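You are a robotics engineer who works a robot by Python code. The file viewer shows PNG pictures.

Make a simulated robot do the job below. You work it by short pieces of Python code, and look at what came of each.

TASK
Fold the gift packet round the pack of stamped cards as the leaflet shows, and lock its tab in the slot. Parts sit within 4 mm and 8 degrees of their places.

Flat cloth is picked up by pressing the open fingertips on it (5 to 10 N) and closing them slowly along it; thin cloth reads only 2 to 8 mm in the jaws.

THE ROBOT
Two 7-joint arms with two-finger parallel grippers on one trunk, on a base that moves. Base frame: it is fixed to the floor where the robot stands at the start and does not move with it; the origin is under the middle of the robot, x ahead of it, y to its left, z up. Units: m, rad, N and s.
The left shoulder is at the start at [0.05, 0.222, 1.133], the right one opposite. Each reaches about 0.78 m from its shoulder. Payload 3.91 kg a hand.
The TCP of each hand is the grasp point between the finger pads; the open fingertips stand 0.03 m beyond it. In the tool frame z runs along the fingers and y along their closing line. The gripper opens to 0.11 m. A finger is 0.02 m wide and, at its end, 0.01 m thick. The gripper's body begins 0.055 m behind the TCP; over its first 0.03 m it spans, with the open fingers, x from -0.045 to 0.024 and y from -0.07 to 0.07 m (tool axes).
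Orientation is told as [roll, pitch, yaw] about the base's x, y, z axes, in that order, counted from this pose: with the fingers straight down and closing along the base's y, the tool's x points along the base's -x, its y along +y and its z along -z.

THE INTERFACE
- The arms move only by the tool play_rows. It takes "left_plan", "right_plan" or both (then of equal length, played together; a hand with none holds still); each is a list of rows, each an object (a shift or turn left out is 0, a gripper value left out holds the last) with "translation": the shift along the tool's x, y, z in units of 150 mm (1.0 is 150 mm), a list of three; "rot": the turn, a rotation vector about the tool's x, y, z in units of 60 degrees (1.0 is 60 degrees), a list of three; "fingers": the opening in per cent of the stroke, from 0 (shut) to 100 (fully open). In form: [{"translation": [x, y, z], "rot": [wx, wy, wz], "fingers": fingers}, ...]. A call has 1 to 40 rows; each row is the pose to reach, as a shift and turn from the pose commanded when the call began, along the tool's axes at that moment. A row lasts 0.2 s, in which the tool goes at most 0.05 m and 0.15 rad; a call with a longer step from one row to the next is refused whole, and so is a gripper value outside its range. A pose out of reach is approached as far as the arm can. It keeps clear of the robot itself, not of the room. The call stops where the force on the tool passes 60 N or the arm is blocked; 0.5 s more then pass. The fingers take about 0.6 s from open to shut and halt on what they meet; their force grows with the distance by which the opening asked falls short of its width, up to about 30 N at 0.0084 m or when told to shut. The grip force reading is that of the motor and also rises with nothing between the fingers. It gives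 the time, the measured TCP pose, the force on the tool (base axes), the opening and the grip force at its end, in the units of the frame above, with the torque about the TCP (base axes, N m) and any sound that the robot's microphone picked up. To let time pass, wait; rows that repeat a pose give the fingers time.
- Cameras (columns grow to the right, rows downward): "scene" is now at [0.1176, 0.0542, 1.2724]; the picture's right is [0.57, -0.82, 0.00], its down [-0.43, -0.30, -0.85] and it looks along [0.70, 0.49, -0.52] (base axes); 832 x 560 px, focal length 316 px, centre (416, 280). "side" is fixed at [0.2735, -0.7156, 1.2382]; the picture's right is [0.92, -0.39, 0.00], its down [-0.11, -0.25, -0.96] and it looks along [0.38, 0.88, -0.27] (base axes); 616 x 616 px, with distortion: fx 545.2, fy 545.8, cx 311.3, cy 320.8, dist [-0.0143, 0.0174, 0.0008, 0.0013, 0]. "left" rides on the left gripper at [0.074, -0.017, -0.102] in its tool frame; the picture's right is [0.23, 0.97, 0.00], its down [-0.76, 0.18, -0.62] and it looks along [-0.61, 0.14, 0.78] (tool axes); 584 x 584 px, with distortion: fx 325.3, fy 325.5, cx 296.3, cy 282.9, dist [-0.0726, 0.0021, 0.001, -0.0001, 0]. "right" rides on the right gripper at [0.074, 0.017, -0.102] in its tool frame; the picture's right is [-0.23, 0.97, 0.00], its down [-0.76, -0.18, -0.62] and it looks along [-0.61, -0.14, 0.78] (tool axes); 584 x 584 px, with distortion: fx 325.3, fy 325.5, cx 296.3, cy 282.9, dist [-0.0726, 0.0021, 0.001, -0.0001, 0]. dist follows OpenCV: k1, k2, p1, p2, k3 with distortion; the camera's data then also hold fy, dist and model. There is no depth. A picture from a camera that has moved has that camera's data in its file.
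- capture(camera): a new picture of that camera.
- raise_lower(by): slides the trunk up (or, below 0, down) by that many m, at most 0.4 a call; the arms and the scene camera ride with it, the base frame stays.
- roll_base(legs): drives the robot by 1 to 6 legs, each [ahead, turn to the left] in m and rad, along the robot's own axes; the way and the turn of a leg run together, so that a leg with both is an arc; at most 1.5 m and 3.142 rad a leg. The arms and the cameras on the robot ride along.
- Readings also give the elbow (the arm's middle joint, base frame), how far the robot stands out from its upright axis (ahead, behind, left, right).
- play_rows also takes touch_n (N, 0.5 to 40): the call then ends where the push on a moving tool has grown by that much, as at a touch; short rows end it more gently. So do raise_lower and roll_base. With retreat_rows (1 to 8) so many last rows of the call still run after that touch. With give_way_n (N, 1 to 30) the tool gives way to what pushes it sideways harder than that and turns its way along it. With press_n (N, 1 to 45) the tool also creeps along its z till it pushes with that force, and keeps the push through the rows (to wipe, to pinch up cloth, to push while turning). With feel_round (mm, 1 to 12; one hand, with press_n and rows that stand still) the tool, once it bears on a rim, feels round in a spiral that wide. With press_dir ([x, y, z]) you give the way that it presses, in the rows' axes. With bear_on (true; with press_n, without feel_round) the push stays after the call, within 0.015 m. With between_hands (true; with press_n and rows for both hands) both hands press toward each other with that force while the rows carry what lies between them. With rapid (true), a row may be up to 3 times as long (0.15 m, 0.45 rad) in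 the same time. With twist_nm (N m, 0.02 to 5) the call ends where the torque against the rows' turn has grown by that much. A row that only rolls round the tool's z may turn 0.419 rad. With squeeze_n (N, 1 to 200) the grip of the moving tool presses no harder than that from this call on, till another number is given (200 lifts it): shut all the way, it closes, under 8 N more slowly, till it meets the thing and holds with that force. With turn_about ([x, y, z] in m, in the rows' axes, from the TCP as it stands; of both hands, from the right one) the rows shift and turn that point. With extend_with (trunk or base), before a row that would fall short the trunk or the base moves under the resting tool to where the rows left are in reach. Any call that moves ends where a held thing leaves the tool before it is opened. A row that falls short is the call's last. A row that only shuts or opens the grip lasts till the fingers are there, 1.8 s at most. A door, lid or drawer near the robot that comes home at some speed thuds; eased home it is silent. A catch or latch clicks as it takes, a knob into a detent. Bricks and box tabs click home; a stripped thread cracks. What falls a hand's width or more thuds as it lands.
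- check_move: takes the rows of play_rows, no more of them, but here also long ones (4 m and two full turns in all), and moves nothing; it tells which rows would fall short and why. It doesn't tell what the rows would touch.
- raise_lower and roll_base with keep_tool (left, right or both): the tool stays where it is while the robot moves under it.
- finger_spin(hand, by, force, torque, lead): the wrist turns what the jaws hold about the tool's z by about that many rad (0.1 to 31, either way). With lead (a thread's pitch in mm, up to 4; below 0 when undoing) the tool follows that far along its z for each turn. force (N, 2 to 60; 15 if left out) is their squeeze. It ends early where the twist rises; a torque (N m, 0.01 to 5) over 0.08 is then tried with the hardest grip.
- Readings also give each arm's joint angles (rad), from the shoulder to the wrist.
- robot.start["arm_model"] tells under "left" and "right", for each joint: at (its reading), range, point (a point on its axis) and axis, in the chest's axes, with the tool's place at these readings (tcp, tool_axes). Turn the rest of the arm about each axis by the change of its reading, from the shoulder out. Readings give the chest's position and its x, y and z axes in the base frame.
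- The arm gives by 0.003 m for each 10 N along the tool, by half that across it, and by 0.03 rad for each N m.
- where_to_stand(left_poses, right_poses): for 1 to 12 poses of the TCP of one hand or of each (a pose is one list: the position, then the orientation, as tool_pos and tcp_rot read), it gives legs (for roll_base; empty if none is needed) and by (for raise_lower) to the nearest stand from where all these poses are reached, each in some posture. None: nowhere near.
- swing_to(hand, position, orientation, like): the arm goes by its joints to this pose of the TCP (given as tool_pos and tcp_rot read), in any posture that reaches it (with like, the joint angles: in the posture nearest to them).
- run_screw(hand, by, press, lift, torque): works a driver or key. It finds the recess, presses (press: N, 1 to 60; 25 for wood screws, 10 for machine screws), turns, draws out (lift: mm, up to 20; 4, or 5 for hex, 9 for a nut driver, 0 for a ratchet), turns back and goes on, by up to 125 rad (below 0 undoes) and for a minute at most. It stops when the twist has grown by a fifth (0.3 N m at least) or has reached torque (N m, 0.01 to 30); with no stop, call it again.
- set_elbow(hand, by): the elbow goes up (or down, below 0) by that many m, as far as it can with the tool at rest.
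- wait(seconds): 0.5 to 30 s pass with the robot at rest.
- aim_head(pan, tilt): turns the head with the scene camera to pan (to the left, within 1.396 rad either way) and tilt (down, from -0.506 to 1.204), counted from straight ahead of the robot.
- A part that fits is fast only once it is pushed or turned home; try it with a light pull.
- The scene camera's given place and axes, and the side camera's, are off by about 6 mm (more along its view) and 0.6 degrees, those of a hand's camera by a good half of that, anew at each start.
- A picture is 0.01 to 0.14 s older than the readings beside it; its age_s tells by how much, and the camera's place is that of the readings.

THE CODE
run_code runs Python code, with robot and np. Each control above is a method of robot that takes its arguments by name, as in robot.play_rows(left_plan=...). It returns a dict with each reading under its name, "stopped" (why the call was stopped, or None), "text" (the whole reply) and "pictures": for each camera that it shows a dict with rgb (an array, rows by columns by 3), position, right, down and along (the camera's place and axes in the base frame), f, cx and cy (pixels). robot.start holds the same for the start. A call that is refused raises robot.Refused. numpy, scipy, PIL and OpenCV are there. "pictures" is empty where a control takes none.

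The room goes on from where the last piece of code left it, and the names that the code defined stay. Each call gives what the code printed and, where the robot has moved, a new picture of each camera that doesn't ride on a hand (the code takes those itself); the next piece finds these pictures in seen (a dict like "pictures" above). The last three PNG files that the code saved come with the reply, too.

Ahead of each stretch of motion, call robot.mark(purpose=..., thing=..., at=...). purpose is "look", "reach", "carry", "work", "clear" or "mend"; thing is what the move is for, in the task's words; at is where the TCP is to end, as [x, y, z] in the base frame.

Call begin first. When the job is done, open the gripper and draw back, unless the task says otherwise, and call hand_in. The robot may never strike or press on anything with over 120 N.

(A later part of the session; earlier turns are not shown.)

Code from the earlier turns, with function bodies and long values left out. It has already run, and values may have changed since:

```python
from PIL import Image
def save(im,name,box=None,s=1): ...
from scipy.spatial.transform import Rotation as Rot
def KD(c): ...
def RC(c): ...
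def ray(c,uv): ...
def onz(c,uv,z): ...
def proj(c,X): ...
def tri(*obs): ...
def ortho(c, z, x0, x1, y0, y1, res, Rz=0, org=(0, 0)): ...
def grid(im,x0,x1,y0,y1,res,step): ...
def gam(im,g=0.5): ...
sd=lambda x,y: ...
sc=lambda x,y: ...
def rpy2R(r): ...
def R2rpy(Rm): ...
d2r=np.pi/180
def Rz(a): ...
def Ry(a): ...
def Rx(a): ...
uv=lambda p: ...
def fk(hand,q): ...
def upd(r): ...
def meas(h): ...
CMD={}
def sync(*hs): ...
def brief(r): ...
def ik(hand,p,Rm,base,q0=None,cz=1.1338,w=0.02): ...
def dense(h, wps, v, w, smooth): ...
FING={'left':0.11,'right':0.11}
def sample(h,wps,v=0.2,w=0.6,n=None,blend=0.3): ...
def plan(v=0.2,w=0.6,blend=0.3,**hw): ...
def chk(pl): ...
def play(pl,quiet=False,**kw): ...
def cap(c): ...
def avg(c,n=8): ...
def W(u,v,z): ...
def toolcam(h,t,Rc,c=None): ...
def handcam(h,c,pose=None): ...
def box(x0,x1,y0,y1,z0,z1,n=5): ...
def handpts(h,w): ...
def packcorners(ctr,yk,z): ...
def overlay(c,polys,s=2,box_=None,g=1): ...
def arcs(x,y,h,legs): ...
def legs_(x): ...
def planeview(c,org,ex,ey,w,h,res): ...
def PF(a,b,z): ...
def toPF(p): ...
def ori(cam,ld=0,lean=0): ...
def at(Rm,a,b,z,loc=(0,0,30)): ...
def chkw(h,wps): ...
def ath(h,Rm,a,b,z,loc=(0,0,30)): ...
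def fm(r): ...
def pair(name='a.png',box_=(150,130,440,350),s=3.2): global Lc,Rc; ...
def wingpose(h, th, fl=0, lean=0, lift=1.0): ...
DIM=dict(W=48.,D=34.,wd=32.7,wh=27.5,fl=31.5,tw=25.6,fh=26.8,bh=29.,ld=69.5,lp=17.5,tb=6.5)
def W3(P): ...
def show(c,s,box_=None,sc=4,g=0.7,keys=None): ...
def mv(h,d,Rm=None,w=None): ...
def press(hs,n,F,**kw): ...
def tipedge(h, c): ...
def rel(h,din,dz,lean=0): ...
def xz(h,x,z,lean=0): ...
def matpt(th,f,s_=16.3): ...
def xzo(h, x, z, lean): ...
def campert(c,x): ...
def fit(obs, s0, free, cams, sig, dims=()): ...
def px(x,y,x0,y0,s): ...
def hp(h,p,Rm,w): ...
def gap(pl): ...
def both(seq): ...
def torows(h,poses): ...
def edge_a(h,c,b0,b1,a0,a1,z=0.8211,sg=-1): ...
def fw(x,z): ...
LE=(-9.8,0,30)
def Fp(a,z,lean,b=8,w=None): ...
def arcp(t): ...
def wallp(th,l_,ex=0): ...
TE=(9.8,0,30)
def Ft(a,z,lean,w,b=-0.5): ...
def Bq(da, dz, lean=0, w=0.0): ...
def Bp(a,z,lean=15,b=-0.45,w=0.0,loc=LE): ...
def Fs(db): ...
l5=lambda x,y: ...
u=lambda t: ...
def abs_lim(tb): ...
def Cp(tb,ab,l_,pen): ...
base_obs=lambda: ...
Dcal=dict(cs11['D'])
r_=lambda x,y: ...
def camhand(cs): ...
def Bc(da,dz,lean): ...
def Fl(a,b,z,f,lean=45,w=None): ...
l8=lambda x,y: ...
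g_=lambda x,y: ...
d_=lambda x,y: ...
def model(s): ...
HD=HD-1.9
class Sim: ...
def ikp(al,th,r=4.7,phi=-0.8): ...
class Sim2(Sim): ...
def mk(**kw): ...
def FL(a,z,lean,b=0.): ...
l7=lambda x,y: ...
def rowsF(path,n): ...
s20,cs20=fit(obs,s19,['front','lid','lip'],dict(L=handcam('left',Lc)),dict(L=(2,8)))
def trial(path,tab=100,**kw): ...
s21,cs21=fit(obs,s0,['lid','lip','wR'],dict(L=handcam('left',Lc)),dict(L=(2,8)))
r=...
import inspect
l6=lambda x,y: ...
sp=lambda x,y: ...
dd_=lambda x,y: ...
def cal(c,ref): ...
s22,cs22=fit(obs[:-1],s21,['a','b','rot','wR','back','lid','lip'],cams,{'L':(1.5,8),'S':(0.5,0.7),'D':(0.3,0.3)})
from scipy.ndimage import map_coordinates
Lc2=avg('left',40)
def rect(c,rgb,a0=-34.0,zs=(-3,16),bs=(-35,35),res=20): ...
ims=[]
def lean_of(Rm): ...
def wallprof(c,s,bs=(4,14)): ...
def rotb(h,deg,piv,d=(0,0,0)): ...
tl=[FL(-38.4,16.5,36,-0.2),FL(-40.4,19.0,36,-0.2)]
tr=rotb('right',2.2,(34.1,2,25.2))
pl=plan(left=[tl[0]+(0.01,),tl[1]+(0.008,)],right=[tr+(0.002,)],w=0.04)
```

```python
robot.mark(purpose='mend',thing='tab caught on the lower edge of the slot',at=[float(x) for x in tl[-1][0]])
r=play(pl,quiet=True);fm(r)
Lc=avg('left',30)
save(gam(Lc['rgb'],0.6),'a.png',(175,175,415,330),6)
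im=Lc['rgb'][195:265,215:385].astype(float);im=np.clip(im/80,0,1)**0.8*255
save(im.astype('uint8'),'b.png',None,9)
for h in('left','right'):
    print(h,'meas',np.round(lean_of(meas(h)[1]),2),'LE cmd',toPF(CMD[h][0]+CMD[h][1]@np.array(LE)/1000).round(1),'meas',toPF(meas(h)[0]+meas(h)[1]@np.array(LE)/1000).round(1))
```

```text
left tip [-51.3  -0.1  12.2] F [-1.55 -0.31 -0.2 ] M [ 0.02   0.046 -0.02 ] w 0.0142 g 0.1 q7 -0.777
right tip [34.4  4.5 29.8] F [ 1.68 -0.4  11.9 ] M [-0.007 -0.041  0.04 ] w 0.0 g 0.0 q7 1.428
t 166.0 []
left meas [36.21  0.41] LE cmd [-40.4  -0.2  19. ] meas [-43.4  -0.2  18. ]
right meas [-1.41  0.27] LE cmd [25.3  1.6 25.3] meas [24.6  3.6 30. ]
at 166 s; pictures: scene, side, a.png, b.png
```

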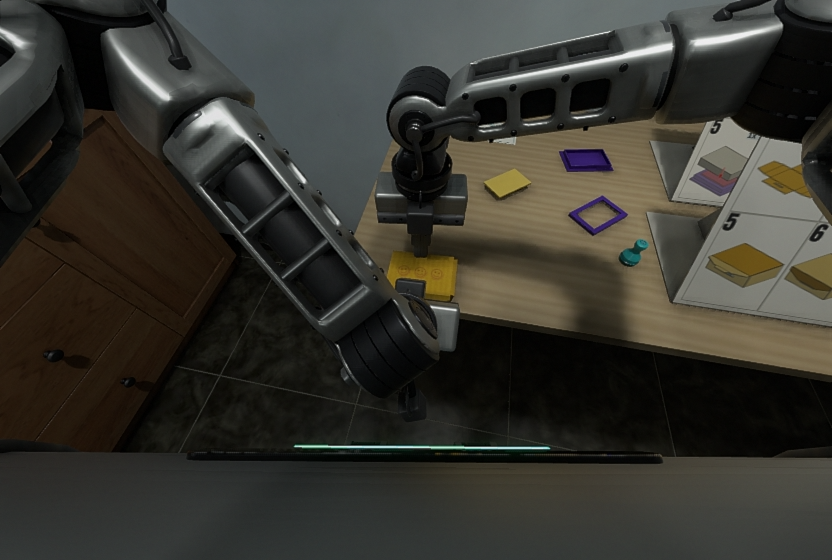

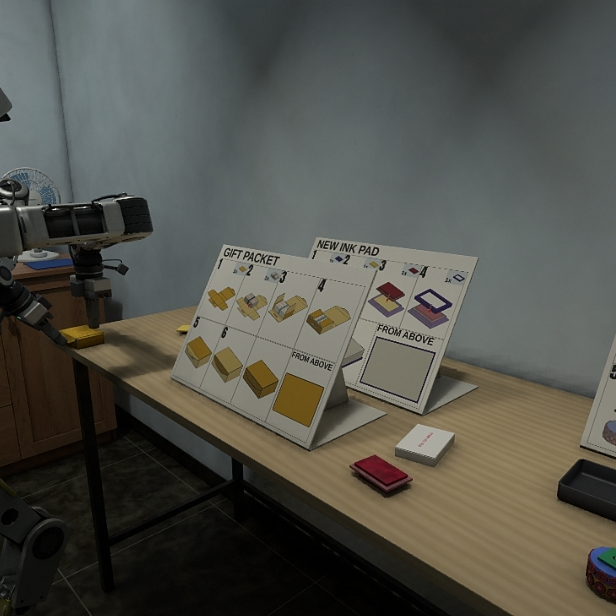

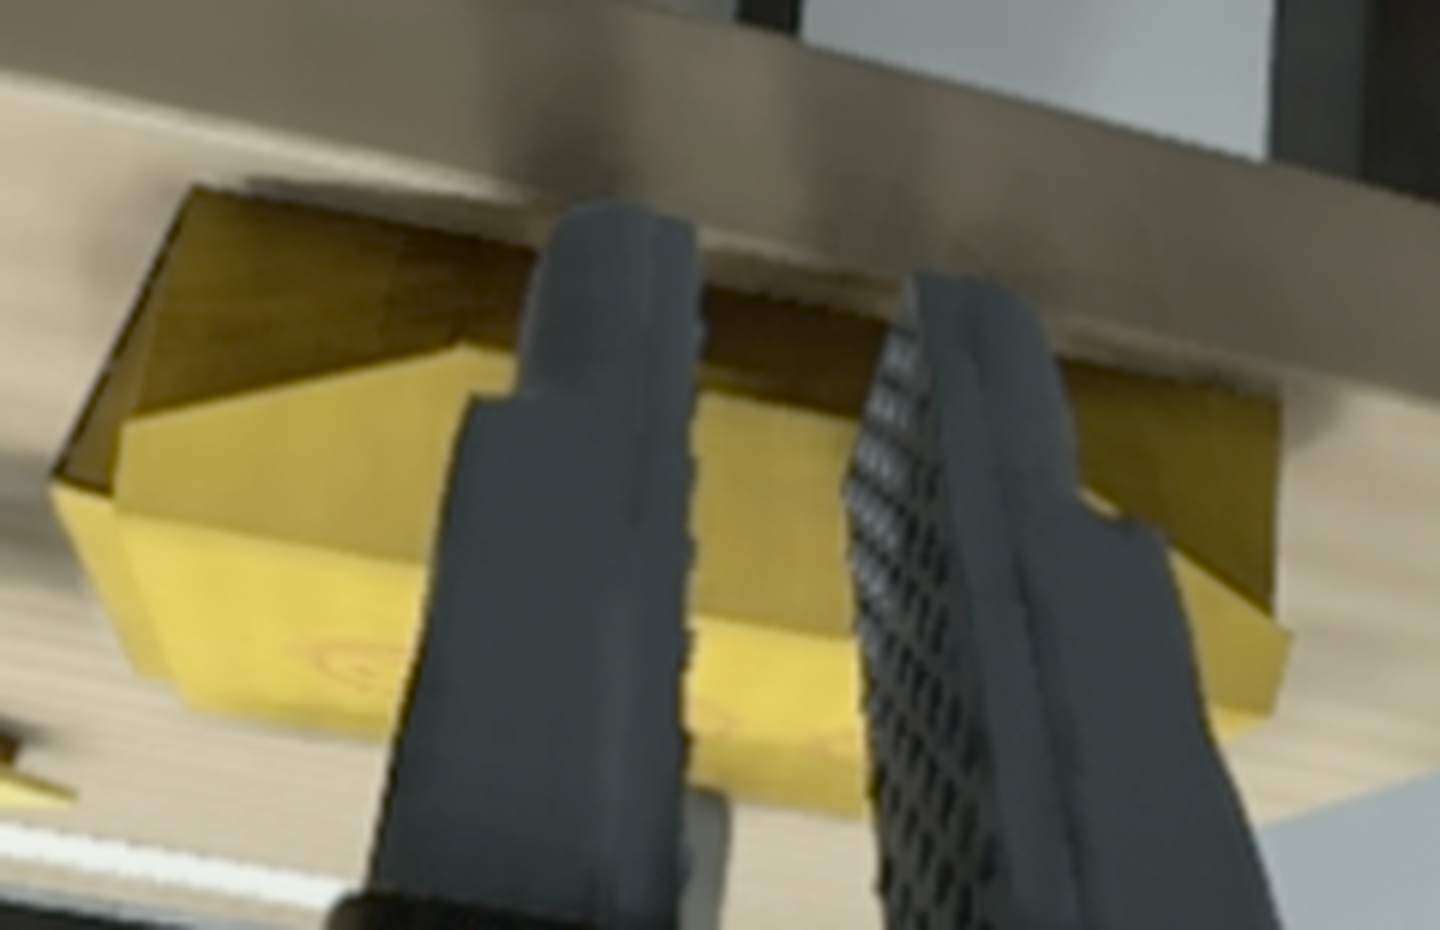

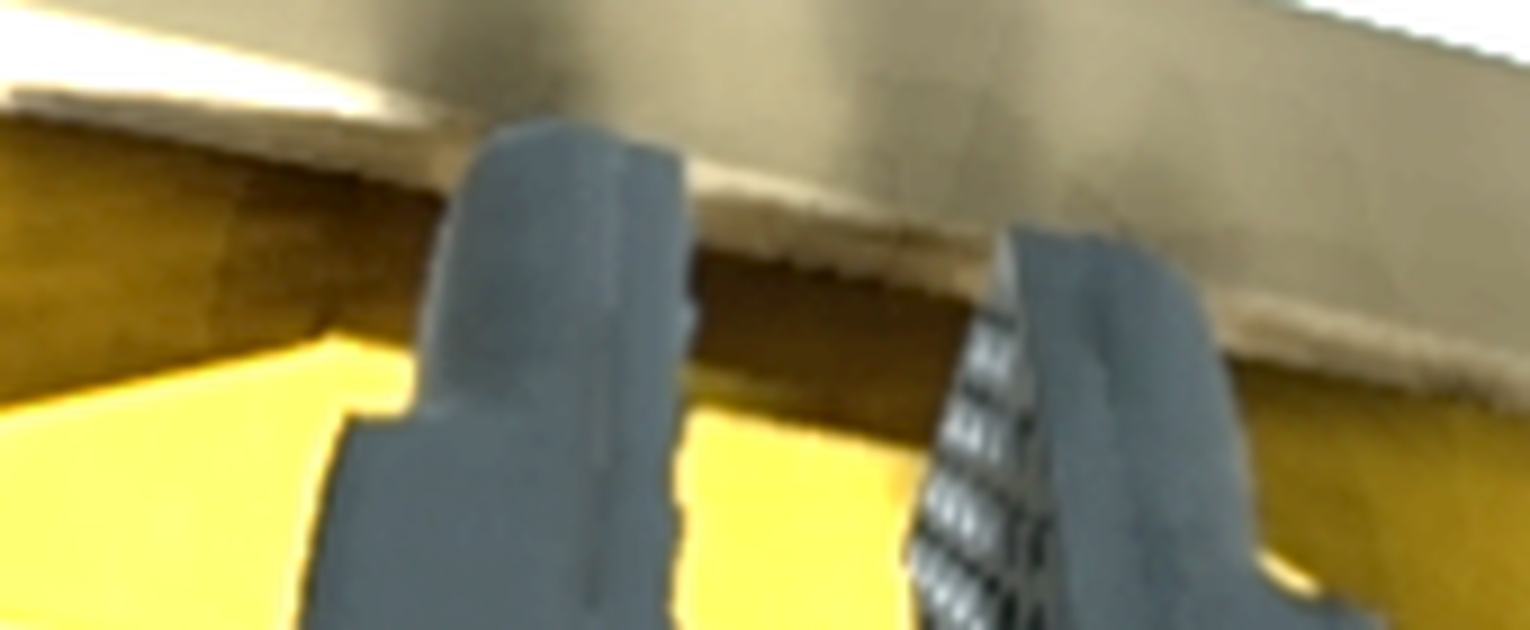

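```python
Sc=avg('scene',12);Dd=avg('side',12)
obs=[('L','front',0,l6(193,186)),('L','front',3,l6(1283,402)),('L','wR',1,l6(50,482)),('L','lip',1,l6(120,424)),('L','lip',0,l6(112,510)),('L','lip',2,l6(461,343)),('L','lip',4,l6(1293,635)),('L','lip',5,l6(1277,714)),('L','lid',0,l6(184,705))]
s23,cs23=fit(obs,s22,['wR','back','lid','lip'],{'L':handcam('left',Lc,meas('left'))},{'L':(2,8)})
camhand(cs23);P=model(s23)
for k in('lid','lip'): print(k,P[k][:3].round(1).tolist())
ims=[]
for c,rgb in((cs22['L'],Lc2['rgb']),(cs23['L'],Lc['rgb'])):
    im,b_,z_=rect(c,rgb,a0=-33.9)
    ims.append((np.clip(im/60,0,1)**0.9*255).astype('uint8'))
    for sel in((b_>-4)&(b_<0),(b_>1)&(b_<6)):
        print(' '.join(f'{z_[i]:.1f}:{im[i,sel,0].mean():.0f}/{im[i,sel,1].mean():.0f}/{im[i,sel,2].mean():.0f}' for i in range(60,340,10)))
save(np.vstack(ims),'a.png')
Image.fromarray(show(cs23['L'],s23,(175,175,415,330),6,0.5,keys=['front','slot','lip','lid','wR'])).save('b.png')
Image.fromarray(show(cal(Dd,Dcal),s23,(35,305,125,360),12,0.7,keys=['front','lip','lid','back'])).save('c.png')
```

```text
{'wL': 95, 'wR': np.float64(77.7), 'fL': 85, 'fR': 98, 'front': 88, 'a': np.float64(0.5), 'b': np.float64(-0.1), 'rot': np.float64(0.1), 'pa': np.float64(1.8), 'pb': np.float64(-3.2), 'prot': np.float64(0.2), 'pz': np.float64(22.4), 'back': np.float64(92.3), 'lid': np.float64(87.5), 'lip': np.float64(77.1), 'tab': 100} {} rms px 0.35 {'L': array([3.5, 0.6, 0.1, 3.5, 0.2, 1.3])}
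left cmd [-40.4  -0.2  19. ] meas [-43.4  -0.2  18. ] cam [-39.9  -0.6  18.3]
lid [[33.1, -47.5, 29.6], [-35.9, -47.6, 29.8], [-36.0, 47.3, 29.8]]
lip [[-35.9, -47.6, 29.8], [-37.3, -47.6, 23.5], [-39.9, -23.7, 12.5]]
13.0:95/79/22 12.5:94/78/23 12.0:93/77/23 11.5:91/75/23 11.0:88/74/25 10.5:81/68/24 10.0:59/48/13 9.5:34/26/1 9.0:24/18/1 8.5:18/13/1 8.0:14/8/-0 7.5:13/8/0 7.0:13/8/1 6.5:13/7/1 6.0:13/7/0 5.5:13/8/1 5.0:12/8/1 4.5:12/7/1 4.0:11/6/1 3.5:11/6/1 3.0:10/6/1 2.5:9/5/1 2.0:9/5/0 1.5:8/4/-0 1.0:13/9/3 0.5:26/21/13 -0.0:34/30/20 -0.5:36/31/21
13.0:94/78/22 12.5:92/76/21 12.0:90/75/22 11.5:89/74/23 11.0:87/73/25 10.5:78/65/24 10.0:54/43/11 9.5:27/19/0 9.0:18/11/-0 8.5:16/9/0 8.0:14/8/0 7.5:13/8/1 7.0:13/8/1 6.5:14/8/1 6.0:14/8/1 5.5:13/8/1 5.0:13/8/1 4.5:13/7/1 4.0:12/7/1 3.5:12/7/1 3.0:11/7/1 2.5:11/6/1 2.0:10/6/1 1.5:10/5/-0 1.0:13/9/2 0.5:23/18/11 -0.0:30/25/16 -0.5:31/26/17
13.0:104/87/28 12.5:100/83/27 12.0:98/82/28 11.5:96/81/31 11.0:87/74/29 10.5:62/51/15 10.0:38/29/2 9.5:30/23/1 9.0:31/24/4 8.5:29/23/5 8.0:23/17/2 7.5:17/11/-0 7.0:15/9/0 6.5:15/9/1 6.0:15/9/1 5.5:14/9/1 5.0:13/8/2 4.5:12/8/1 4.0:12/7/1 3.5:11/6/1 3.0:11/6/1 2.5:10/6/1 2.0:10/6/1 1.5:9/5/-0 1.0:13/8/1 0.5:21/16/8 -0.0:27/21/11 -0.5:28/23/12
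13.0:106/87/26 12.5:104/86/26 12.0:102/85/27 11.5:99/83/30 11.0:87/72/28 10.5:56/45/11 10.0:27/18/-0 9.5:18/10/0 9.0:19/12/0 8.5:19/12/1 8.0:19/12/1 7.5:18/11/1 7.0:16/10/1 6.5:16/10/1 6.0:16/10/1 5.5:16/9/1 5.0:15/9/1 4.5:14/8/1 4.0:13/8/1 3.5:12/7/1 3.0:12/7/1 2.5:11/7/1 2.0:11/6/1 1.5:9/5/0 1.0:10/6/1 0.5:16/12/5 -0.0:21/16/8 -0.5:24/19/9
at 166 s; pictures: a.png, b.png, c.png
```

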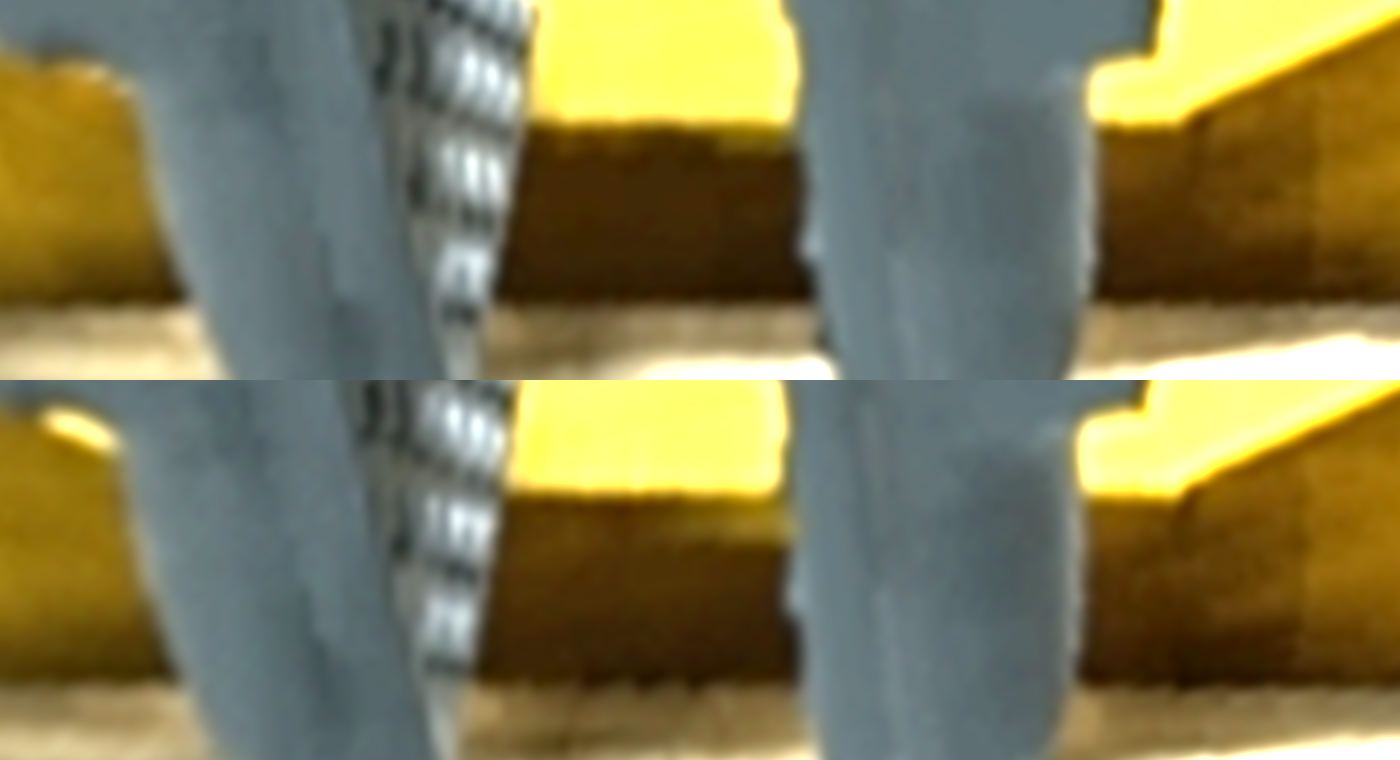

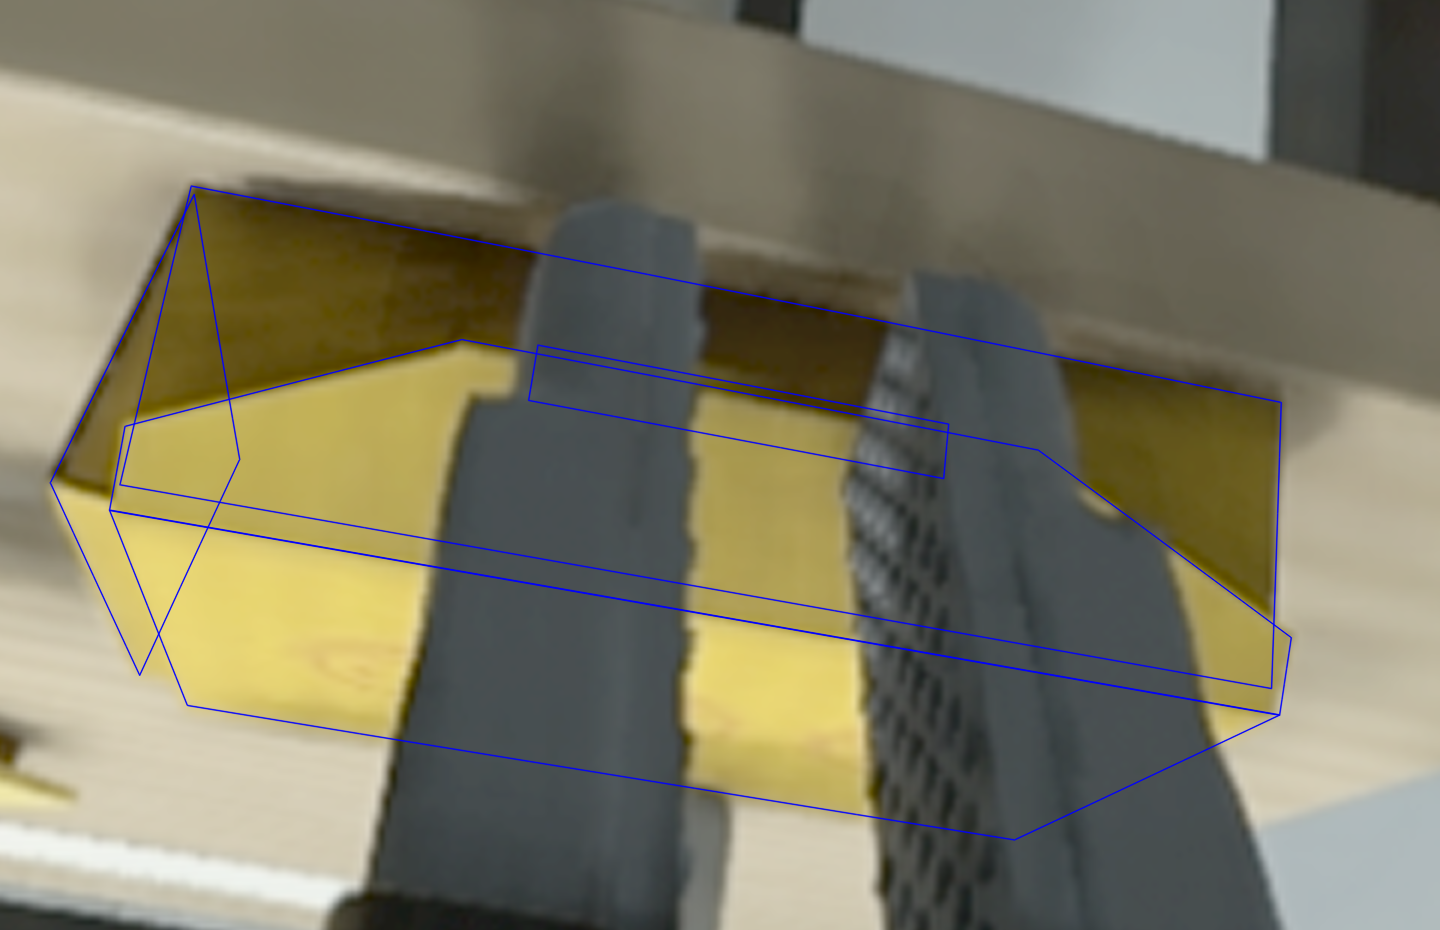

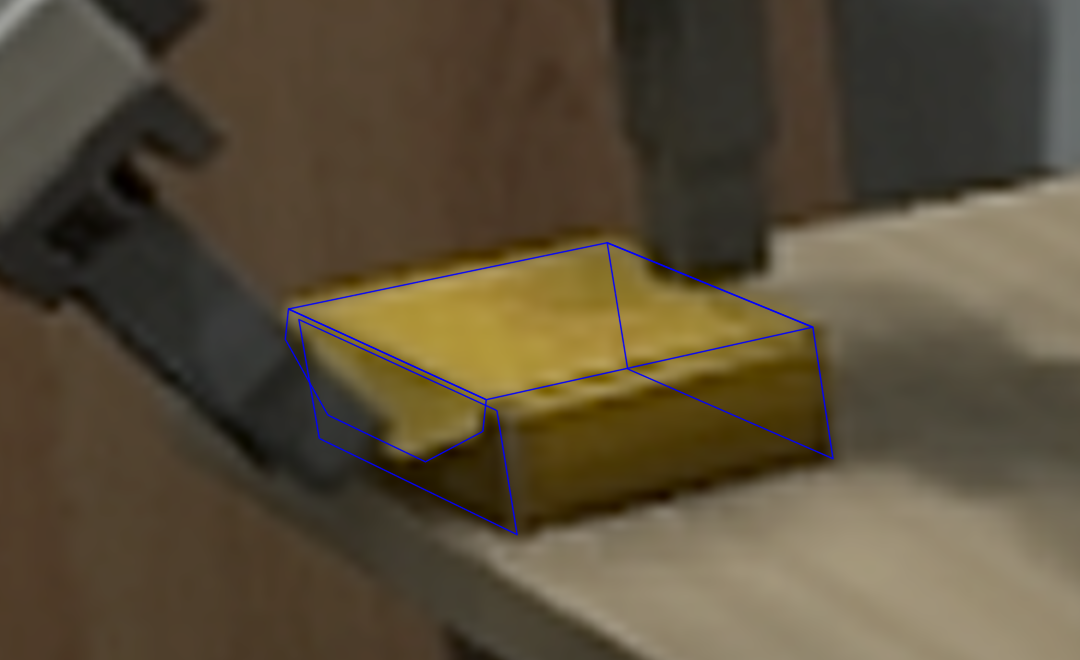

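```python
import textwrap
src=textwrap.dedent(inspect.getsource(Sim2.solve))
src=src.replace("""        if d>0: kk=s.hold*d2r/math.sqrt(d*d+1e-3)
        else: kk=60.""","""        if d<=0: kk=60.
        elif x[0]>s.phm: d=x[0]-s.phm;kk=s.hold*d2r/math.sqrt(d*d+2e-2)
        else: kk=0.""")
ns={};exec(src,globals(),ns)
class Sim3(Sim2):
    solve=ns['solve'];phm=1.4
print(Sim2.PAIRS,Sim2.pre,Sim2.KN)
def mk3(tab=83,phm=1.4,p0=8,**kw):
    s=Sim3(kt=0.2,el=38.,tab0=tab,**kw);s.k[[0,1,3]]=0.62;s.cb=0.5;s.phm=phm
    s.p[:]=[p0,35,tab,68];s.x[:4]=[0.2,69,tab,86];return s
start=[(-39.3,18.4,36)]
s=mk3().run(start+[(-39.4,18.4,36)]);s.table()
pathA=start+[(-40.6,15.5,38),(-41.4,13,40),(-41.4,11.3,42),(-40.2,11.0,43),(-38.8,11.4,43),(-37.4,11.7,42),(-36,11.6,41),(-34.6,11.2,40),(-33.4,10.8,39)]
s=mk3().run(pathA);s.table();s.draw()
```

```text
[(0, 4, 0.85, 0), (0, 5, 0.85, 0), (1, 4, 0.85, 0), (1, 5, 0.85, 0), (2, 4, 0.85, 0), (2, 5, 0.85, 0), (3, 4, 0.85, 0), (3, 5, 0.85, 0), (0, 2, 1.1, 1), (0, 3, 1.1, 1), (1, 2, 1.1, 1), (1, 3, 1.1, 1)] 0.0 60.0
[-39.3  18.4  36. ] phi 0.0 lip 64 tab 83 wall 88 F 1.3 -0.7 back 0.3 set 35 83 tip -36.8 10.3 [(4, 0, 0, 0.7), (3, 1, 0, 0.16)]
[-39.4  18.4  36. ] phi -0.0 lip 64 tab 83 wall 88 F 1.3 -0.6 back 0.3 set 35 83 tip -37.0 10.3 [(4, 0, 0, 0.7), (3, 1, 0, 0.16)]
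[-39.3  18.4  36. ] phi 0.0 lip 64 tab 83 wall 88 F 1.3 -0.7 back 0.3 set 35 83 tip -36.8 10.3 [(4, 0, 0, 0.7), (3, 1, 0, 0.16)]
[-40.6  15.5  38. ] phi -0.8 lip 63 tab 83 wall 89 F 0.9 -1.2 back 0.2 set 35 83 tip -37.2 9.3 [(4, 0, 0, 0.81), (3, 1, 0, 0.1)]
[-41.4  13.   40. ] phi -0.8 lip 64 tab 83 wall 89 F 0.9 -1.1 back 0.2 set 35 83 tip -36.6 9.2 [(4, 0, 0, 0.96), (3, 1, 0, 0.1)]
[-41.4  11.3  42. ] phi 1.4 lip 42 tab 88 wall 78 F 0.2 0.1 back 0.0 set 35 83 tip -44.0 14.9 [(1, 1, 5, 0.07), (3, 1, 0, 0.38)]
[-40.2  11.   43. ] phi 1.4 lip 42 tab 92 wall 78 F 0.5 0.2 back 0.1 set 35 83 tip -43.7 15.2 [(0, 1, 5, 0.19), (1, 1, 5, 0.08), (3, 1, 0, 0.39)]
[-38.8  11.4  43. ] phi 1.6 lip 42 tab 92 wall 80 F 1.8 0.9 back 0.7 set 35 83 tip -43.1 15.3 [(0, 1, 5, 0.19), (1, 1, 5, 0.08), (3, 1, 0, 0.39)]
[-37.4  11.7  42. ] phi 2.5 lip 47 tab 88 wall 80 F 2.3 1.4 back 1.1 set 35 83 tip -41.9 15.5 [(0, 1, 5, 0.19), (1, 1, 5, 0.09), (3, 1, 0, 0.45)]
[-36.   11.6  41. ] phi 3.6 lip 55 tab 86 wall 80 F 2.5 1.4 back 1.0 set 35 83 tip -40.1 15.9 [(0, 1, 5, 0.19), (3, 1, 0, 0.51)]
[-34.6  11.2  40. ] phi 4.3 lip 61 tab 86 wall 81 F 2.5 1.5 back 1.0 set 35 83 tip -38.2 16.1 [(0, 1, 5, 0.19), (3, 1, 0, 0.53)]
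[-33.4  10.8  39. ] phi 4.7 lip 66 tab 85 wall 83 F 2.7 1.4 back 1.1 set 35 83 tip -36.7 16.2 [(0, 1, 5, 0.19), (3, 1, 0, 0.53), (1, 1, 3, 0.16)]
at 166 s; pictures: a.png
```

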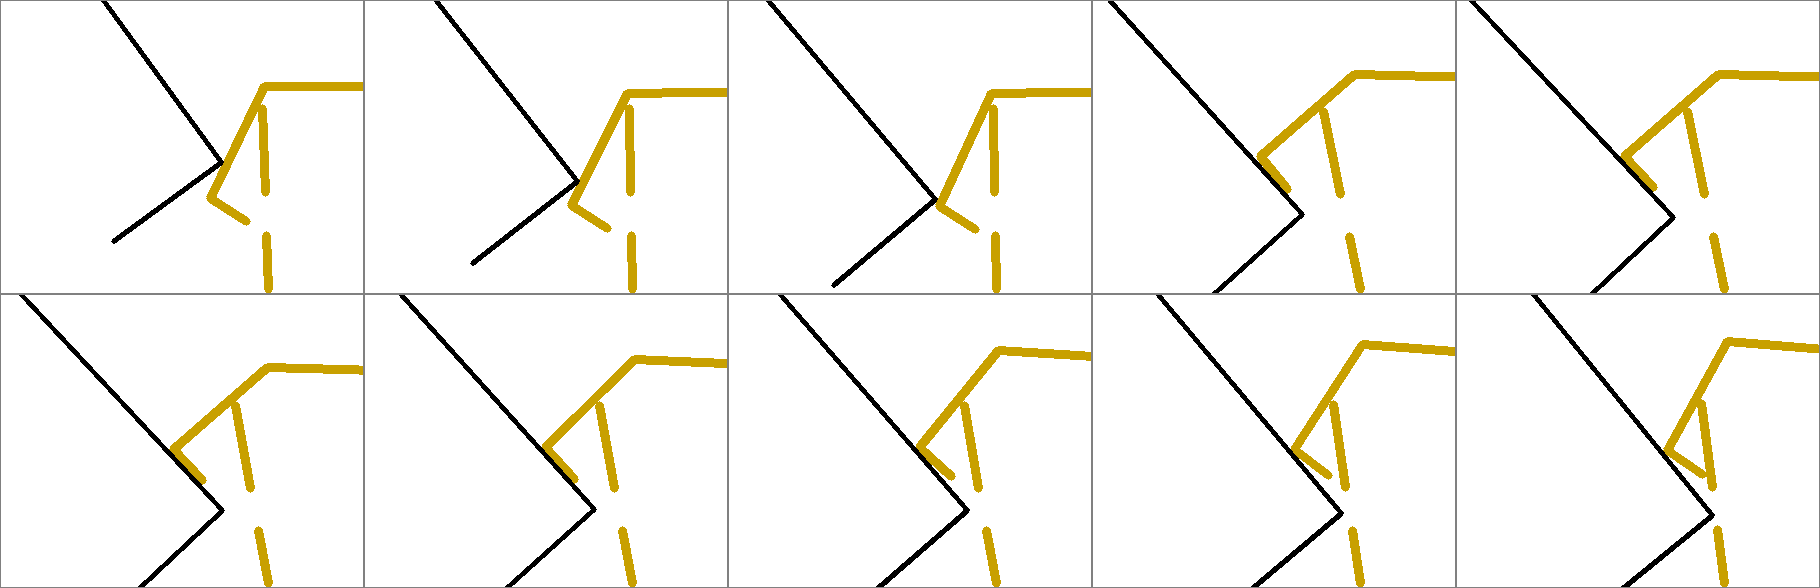

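```python
pathA=start+[(-40.6,16,27),(-41.6,13.5,18),(-41.8,11.5,12),(-41.4,9.6,10),(-41.0,10.6,10),(-40.3,11.6,10),(-38.8,11.6,10),(-37,11,10),(-35.4,10,10),(-33.8,9.2,10)]
s=mk3().run(pathA);s.table();s.draw()
for kw in(dict(err=(-1,0)),dict(err=(1,0)),dict(err=(0,1)),dict(err=(0,-1)),dict(mu=0.35),dict(mu=0.7),dict(p0=-10),dict(p0=40),dict(tab=76),dict(tab=95)):
    s=mk3(**kw).run(pathA)
    print(kw,' | '.join('%.1f %.0f %.0f t(%.1f,%.1f)'%(x[0],x[1],x[2],*G[1][1]) for f,x,p,G,C in s.log[4:]),'F %.1f'%(-s.x[4]/s.comp))
```

```text
[-39.3  18.4  36. ] phi 0.0 lip 64 tab 83 wall 88 F 1.3 -0.7 back 0.3 set 35 83 tip -36.8 10.3 [(4, 0, 0, 0.7), (3, 1, 0, 0.16)]
[-40.6  16.   27. ] phi -0.8 lip 62 tab 83 wall 89 F 0.9 -1.1 back 0.2 set 35 83 tip -37.4 9.3 [(4, 0, 0, 0.78), (3, 1, 0, 0.1)]
[-41.6  13.5  18. ] phi -0.8 lip 63 tab 83 wall 89 F 0.8 -1.1 back 0.2 set 35 83 tip -37.1 9.3 [(4, 0, 0, 0.93), (3, 1, 0, 0.1)]
[-41.8  11.5  12. ] phi -0.8 lip 64 tab 83 wall 89 F 0.9 -0.2 back 0.2 set 35 83 tip -36.8 9.3 [(0, 1, 5, 0.01), (3, 1, 0, 0.1)]
[-41.4   9.6  10. ] phi -0.8 lip 64 tab 83 wall 89 F 1.1 -0.3 back 0.3 set 35 83 tip -36.8 9.3 [(0, 1, 5, 0.04), (3, 1, 0, 0.1)]
[-41.   10.6  10. ] phi -0.2 lip 64 tab 83 wall 89 F 1.5 0.3 back 0.5 set 35 83 tip -36.6 10.0 [(0, 1, 5, 0.04), (3, 1, 0, 0.15)]
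[-40.3  11.6  10. ] phi 0.8 lip 67 tab 83 wall 88 F 1.6 0.3 back 0.6 set 35 83 tip -35.9 11.2 [(0, 1, 5, 0.04), (3, 1, 0, 0.22)]
[-38.8  11.6  10. ] phi 1.3 lip 72 tab 83 wall 89 F 1.8 0.4 back 0.6 set 35 83 tip -34.2 11.6 [(0, 1, 5, 0.04), (3, 1, 0, 0.25)]
[-37.  11.  10.] phi 1.4 lip 79 tab 83 wall 89 F 1.7 -0.1 back 0.5 set 41 83 tip -32.1 11.8 [(0, 1, 5, 0.04), (3, 1, 0, 0.26)]
[-35.4  10.   10. ] phi 0.9 lip 84 tab 83 wall 91 F 1.6 -0.2 back 0.5 set 46 83 tip -30.3 11.5 [(0, 1, 5, 0.04), (3, 1, 0, 0.22)]
[-33.8   9.2  10. ] phi 0.6 lip 89 tab 83 wall 91 F 1.8 -0.5 back 0.1 set 51 83 tip -28.7 11.7 [(0, 1, 5, 0.05), (3, 1, 0, 0.21)]
{'err': (-1, 0)} -0.8 60 83 t(-38.0,9.5) | -0.2 60 83 t(-37.9,10.3) | 0.9 63 83 t(-37.1,11.4) | 1.4 69 83 t(-35.5,11.8) | 1.5 75 83 t(-33.4,11.8) | 1.2 80 83 t(-31.5,11.6) | 0.8 86 83 t(-29.8,11.5) F 1.7
{'err': (1, 0)} -1.0 67 83 t(-36.8,9.0) | -0.9 67 83 t(-36.6,9.0) | -0.9 67 83 t(-36.4,9.1) | -0.9 69 83 t(-35.1,9.0) | -0.9 71 83 t(-34.5,9.0) | -0.9 71 84 t(-34.4,9.1) | -0.9 72 84 t(-34.4,9.1) F 6.0
{'err': (0, 1)} -0.8 64 83 t(-36.5,9.2) | -0.2 65 83 t(-36.4,10.0) | 0.8 68 83 t(-35.6,11.1) | 1.2 73 83 t(-34.0,11.5) | 1.3 79 83 t(-31.9,11.8) | 0.8 84 83 t(-30.1,11.5) | 0.6 90 83 t(-28.6,11.7) F 1.9
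{'err': (0, -1)} -0.8 63 83 t(-37.0,9.3) | -0.2 63 83 t(-36.8,10.1) | 0.9 66 83 t(-36.1,11.2) | 1.3 72 83 t(-34.5,11.6) | 1.4 78 83 t(-32.3,11.8) | 0.9 83 83 t(-30.5,11.5) | 0.6 89 83 t(-28.9,11.6) F 1.8
{'mu': 0.35} -0.8 63 83 t(-36.8,9.3) | -0.1 64 83 t(-36.6,10.1) | 0.9 67 83 t(-35.9,11.3) | 1.3 72 83 t(-34.3,11.7) | 1.4 79 83 t(-32.1,11.9) | 0.9 84 83 t(-30.3,11.6) | 0.9 89 83 t(-28.8,11.9) F 1.8
{'mu': 0.7} -0.8 64 83 t(-36.7,9.2) | -0.3 64 83 t(-36.6,9.9) | 0.8 67 83 t(-35.8,11.1) | 1.2 72 83 t(-34.2,11.5) | 1.3 79 83 t(-32.1,11.7) | 0.8 84 83 t(-30.3,11.4) | 0.4 89 83 t(-28.6,11.4) F 1.8
{'p0': -10} -0.8 64 83 t(-36.8,9.3) | -0.3 64 83 t(-36.7,9.9) | 0.8 67 83 t(-35.9,11.1) | 1.2 72 83 t(-34.3,11.5) | 1.3 79 83 t(-32.1,11.7) | 0.8 84 83 t(-30.3,11.4) | 0.4 89 83 t(-28.7,11.4) F 1.8
{'p0': 40} -0.8 64 83 t(-36.8,9.3) | -0.0 65 83 t(-36.5,10.2) | 1.0 67 83 t(-35.8,11.4) | 1.4 72 83 t(-34.2,11.8) | 1.4 79 83 t(-32.1,11.9) | 1.3 84 83 t(-30.4,12.0) | 1.2 89 83 t(-28.9,12.3) F 1.8
{'tab': 76} -0.8 64 76 t(-37.2,8.7) | -0.2 64 76 t(-37.1,9.4) | 0.8 67 76 t(-36.3,10.6) | 1.3 72 76 t(-34.6,10.9) | 1.4 79 76 t(-32.4,11.1) | 0.9 84 76 t(-30.5,10.8) | 0.6 89 76 t(-28.9,10.9) F 1.8
{'tab': 95} -0.8 64 95 t(-36.2,10.4) | -0.2 64 95 t(-36.0,11.2) | 0.8 67 95 t(-35.3,12.4) | 1.3 72 95 t(-33.8,12.8) | 1.4 79 95 t(-31.8,13.1) | 0.9 84 95 t(-30.1,12.7) | 0.6 89 95 t(-28.7,13.0) F 1.8
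at 166 s; pictures: a.png
```

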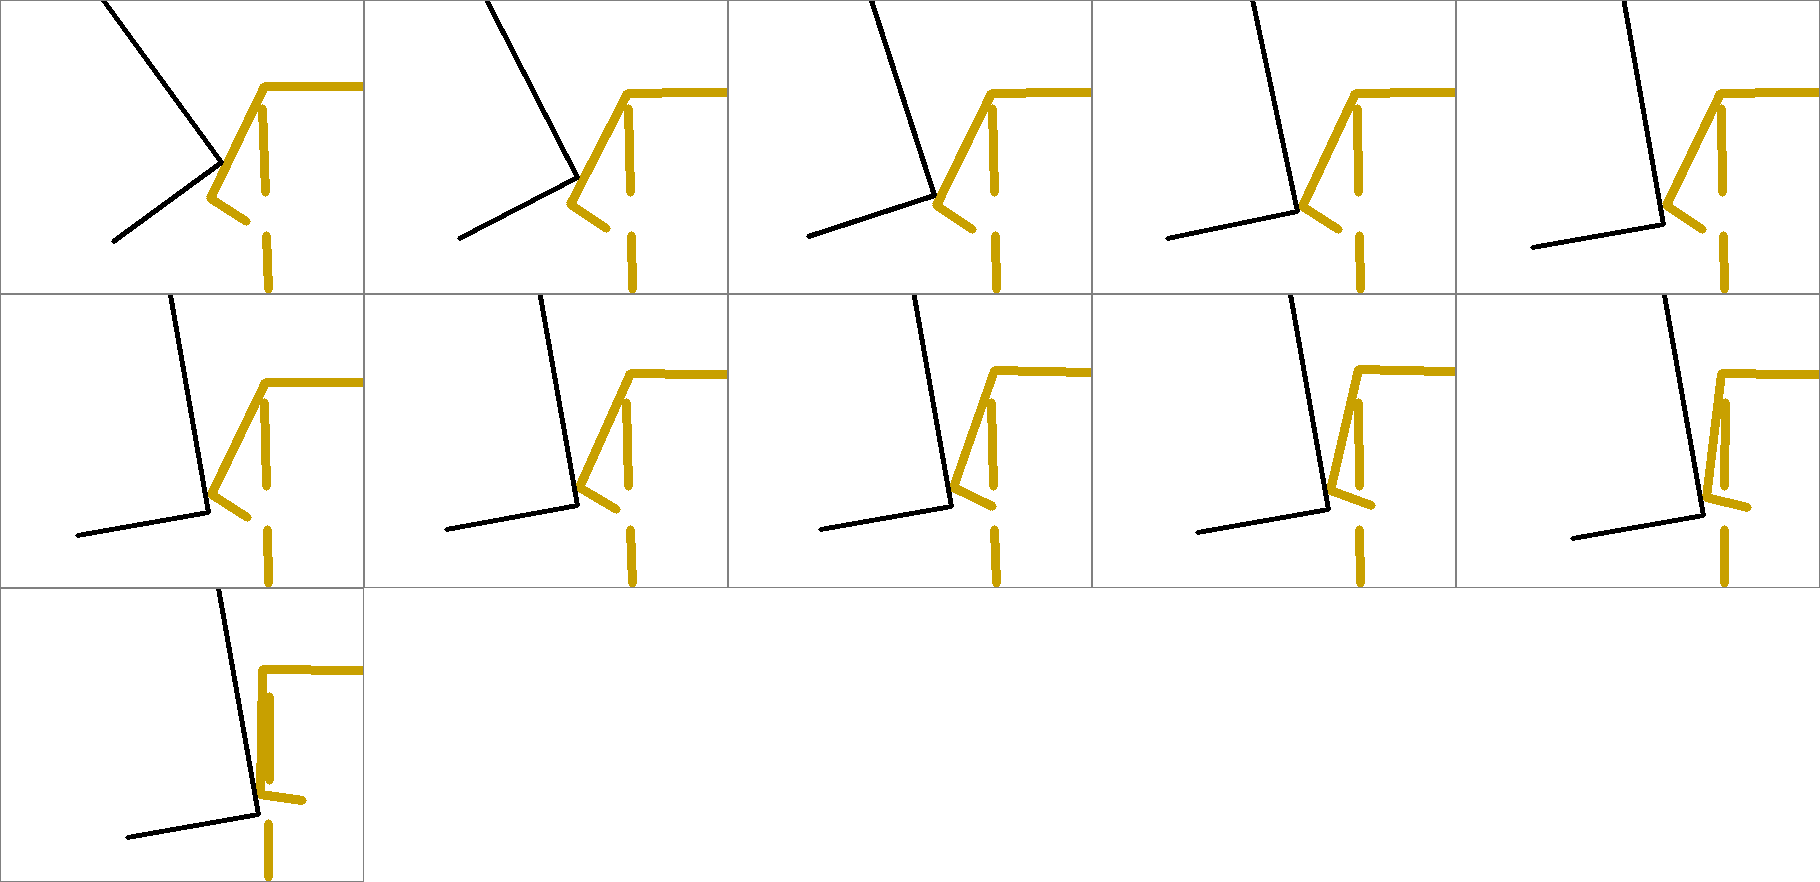

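```python
pathA=start+[(-41.2,16.3,29),(-42.6,13.6,21),(-43.0,11.0,14),(-42.3,8.6,12),(-41.8,9.9,12),(-40.9,11.1,12),(-39,11.2,12),(-37,10.6,11),(-35.2,9.7,10),(-33.4,9.0,10)]
for kw in(dict(),dict(err=(-1.5,0)),dict(err=(1.5,0)),dict(err=(0,1.5)),dict(err=(0,-1.5)),dict(mu=0.35),dict(p0=-10),dict(p0=40),dict(tab=74),dict(tab=95)):
    s=mk3(**kw).run(pathA)
    print(kw,' | '.join('%.1f %.0f t(%.1f,%.1f)'%(x[0],x[1],*G[1][1]) for f,x,p,G,C in s.log[4:]),'F %.1f'%(-s.x[4]/s.comp),s.log[-1][4])
OF2=np.array([-1.1,0.6])  # command = model + OF2 (present cmd -40.4,19.0 is model -39.3,18.4)
wpsL=[FL(a+OF2[0],z+OF2[1],ln,-0.2)+(0.012,) for a,z,ln in pathA[1:]]
pl=plan(left=wpsL,w=0.3); chk(pl); print(gap(pl))
```

```text
{} -0.8 59 t(-38.4,9.5) | 0.2 60 t(-38.1,10.7) | 1.4 64 t(-37.2,12.0) | 1.6 69 t(-35.3,12.1) | 1.8 76 t(-32.8,12.3) | 1.5 83 t(-30.5,12.2) | 1.4 90 t(-28.7,12.6) F 2.1 [(0, 1, 5, 0.07), (3, 1, 0, 0.27), (3, 0, 1, 0.18)]
{'err': (-1.5, 0)} -0.8 53 t(-40.5,10.1) | 0.3 54 t(-40.1,11.3) | 1.4 58 t(-39.2,12.5) | 1.7 62 t(-37.5,12.6) | 2.1 70 t(-34.9,12.6) | 2.0 77 t(-32.6,12.5) | 1.7 84 t(-30.4,12.4) F 1.8 [(0, 1, 5, 0.09), (3, 1, 0, 0.28)]
{'err': (1.5, 0)} -1.0 70 t(-36.0,8.9) | -0.9 70 t(-35.7,9.0) | -0.9 70 t(-35.4,9.0) | -0.9 70 t(-34.6,9.0) | -0.9 71 t(-34.4,9.0) | -0.9 71 t(-34.4,9.1) | -0.9 72 t(-34.4,9.1) F 6.4 [(0, 1, 4, 0.23), (1, 1, 2, 1.0), (2, 1, 1, 1.0)]
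{'err': (0, 1.5)} -0.8 60 t(-38.0,9.5) | 0.2 61 t(-37.7,10.6) | 1.4 65 t(-36.7,12.0) | 1.6 70 t(-34.9,12.0) | 1.8 78 t(-32.4,12.2) | 1.5 85 t(-30.2,12.2) | 1.4 91 t(-28.6,12.7) F 2.4 [(0, 1, 5, 0.04), (3, 0, 0, 0.95), (3, 1, 0, 0.27), (3, 0, 1, 0.16)]
{'err': (0, -1.5)} -0.8 58 t(-38.8,9.7) | 0.2 59 t(-38.5,10.8) | 1.4 62 t(-37.6,12.1) | 1.6 67 t(-35.8,12.2) | 1.9 75 t(-33.2,12.3) | 1.6 82 t(-30.9,12.2) | 1.5 89 t(-29.0,12.6) F 2.0 [(0, 1, 5, 0.1), (3, 1, 0, 0.27), (3, 0, 1, 0.22)]
{'mu': 0.35} -0.8 59 t(-38.5,9.6) | 0.2 60 t(-38.1,10.8) | 1.4 63 t(-37.2,12.1) | 1.6 69 t(-35.3,12.1) | 1.8 77 t(-32.8,12.2) | 1.5 84 t(-30.5,12.2) | 1.4 90 t(-28.7,12.6) F 2.0 [(0, 1, 5, 0.07), (3, 1, 0, 0.27), (3, 0, 1, 0.17)]
{'p0': -10} -0.8 59 t(-38.4,9.5) | 0.1 60 t(-38.1,10.6) | 1.4 64 t(-37.2,12.0) | 1.6 68 t(-35.3,12.0) | 1.8 76 t(-32.8,12.2) | 1.5 83 t(-30.5,12.2) | 1.4 90 t(-28.7,12.6) F 2.0 [(0, 1, 5, 0.07), (3, 1, 0, 0.27), (3, 0, 1, 0.17)]
{'p0': 40} 1.4 58 t(-39.4,12.5) | 1.9 57 t(-39.3,13.1) | 3.0 60 t(-38.5,14.4) | 3.9 67 t(-36.3,15.0) | 4.1 72 t(-34.7,14.6) | 3.6 79 t(-33.2,12.7) | 3.1 83 t(-32.1,11.6) F 4.2 [(0, 1, 5, 0.12), (3, 0, 1, 0.51)]
{'tab': 74} -0.8 59 t(-39.1,8.8) | 0.2 60 t(-38.7,10.0) | 1.4 64 t(-37.8,11.3) | 1.6 69 t(-35.9,11.3) | 1.8 76 t(-33.2,11.4) | 1.5 83 t(-30.8,11.3) | 1.4 91 t(-28.8,11.7) F 1.9 [(0, 1, 5, 0.07), (3, 1, 0, 0.27)]
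{'tab': 95} -0.8 59 t(-37.7,10.6) | 0.2 60 t(-37.4,11.8) | 1.4 64 t(-36.5,13.2) | 1.6 69 t(-34.8,13.3) | 1.7 76 t(-32.7,13.0) | 1.5 83 t(-30.5,12.9) | 1.3 90 t(-28.8,13.2) F 2.3 [(0, 1, 5, 0.07), (3, 1, 0, 0.26), (3, 0, 1, 0.22)]
n 14 every row is in reach
[51. 47. 42. 37. 33. 28. 24. 21. 19. 17. 14. 10.  8.  7.]
at 166 s; pictures: scene, side
```

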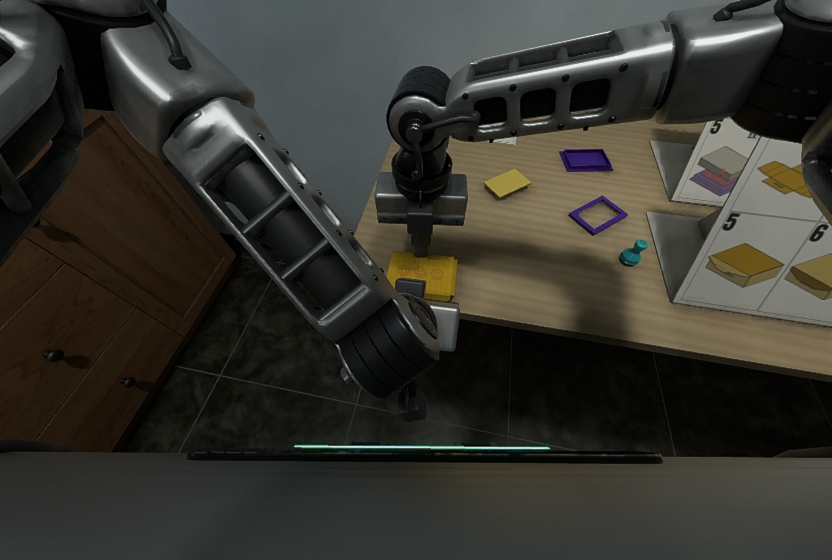

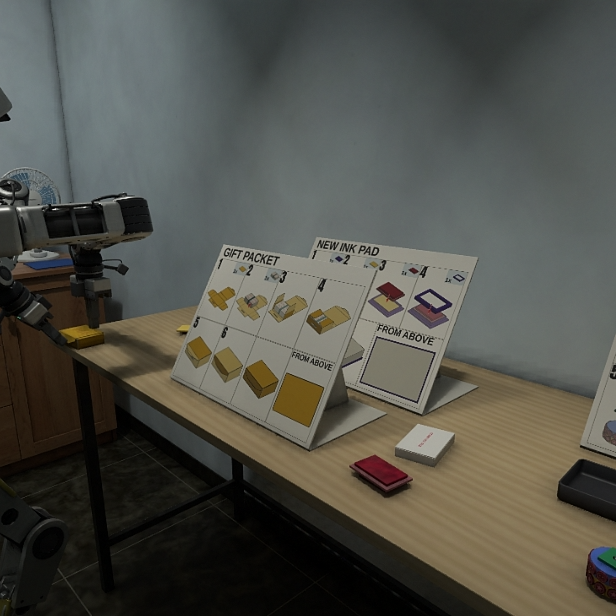

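```python
pA=[(-41.3,16.3,29),(-42.7,13.6,22),(-43.0,11.0,16),(-42.2,8.5,14),(-42.15,8.45,14),(-41.7,9.7,14),(-41.0,10.8,14)]
sp_=[0.01,0.01,0.01,0.008,0.0004,0.005,0.005]
wpsL=[FL(a+OF2[0],z+OF2[1],ln,-0.2)+(v_,) for (a,z,ln),v_ in zip(pA,sp_)]
pl=plan(left=wpsL,w=0.28,blend=0.2)
print([tuple(np.r_[toPF(p+Rm@np.array(LE)/1000)[[0,2]]-OF2,lean_of(Rm)[0]].round(1).tolist()) for p,Rm,f in pl['left']],gap(pl))
robot.mark(purpose='mend',thing='lip and tab: lift the tab to the height of the slot',at=[float(x) for x in wpsL[-1][0]])
r=play(pl,quiet=True);fm(r)
Lc=avg('left',20);Sc=avg('scene',10);Dd=avg('side',16)
save(gam(Lc['rgb'],0.6),'a.png',(175,175,415,330),6)
save(gam(Dd['rgb'],0.7),'c.png',(35,305,125,360),12)
for h in('left','right'):
    print(h,'meas',np.round(lean_of(meas(h)[1]),2),'LE cmd',toPF(CMD[h][0]+CMD[h][1]@np.array(LE)/1000).round(1),'meas',toPF(meas(h)[0]+meas(h)[1]@np.array(LE)/1000).round(1))
```

```text
[(-39.7, 17.9, 34.5), (-40.5, 17.0, 31.5), (-41.4, 16.1, 28.5), (-42.0, 14.9, 25.4), (-42.6, 13.7, 22.4), (-42.8, 12.4, 19.3), (-42.9, 11.1, 16.5), (-42.6, 9.6, 14.9), (-42.2, 8.6, 14.1), (-42.0, 8.7, 14.0), (-41.7, 9.6, 14.0), (-41.2, 10.4, 14.0), (-41.0, 10.8, 14.0)] [50. 46. 42. 38. 34. 30. 26. 24. 23. 23. 22. 21. 21.]
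left tip [-53.7   0.2   9. ] F [-1.59 -0.4  -1.3 ] M [-0.016  0.039  0.02 ] w 0.0143 g 0.0 q7 -1.21
right tip [33.9  4.6 29.9] F [ 1.26 -0.87 11.8 ] M [-0.052  0.055  0.01 ] w 0.0 g 0.0 q7 1.428
t 168.8 []
left meas [14.04  0.15] LE cmd [-42.1  -0.2  11.4] meas [-44.2   0.1  11.4]
right meas [-1.46  0.27] LE cmd [25.3  1.6 25.3] meas [24.1  3.7 30.2]
at 169 s; pictures: scene, side, a.png, c.png
```

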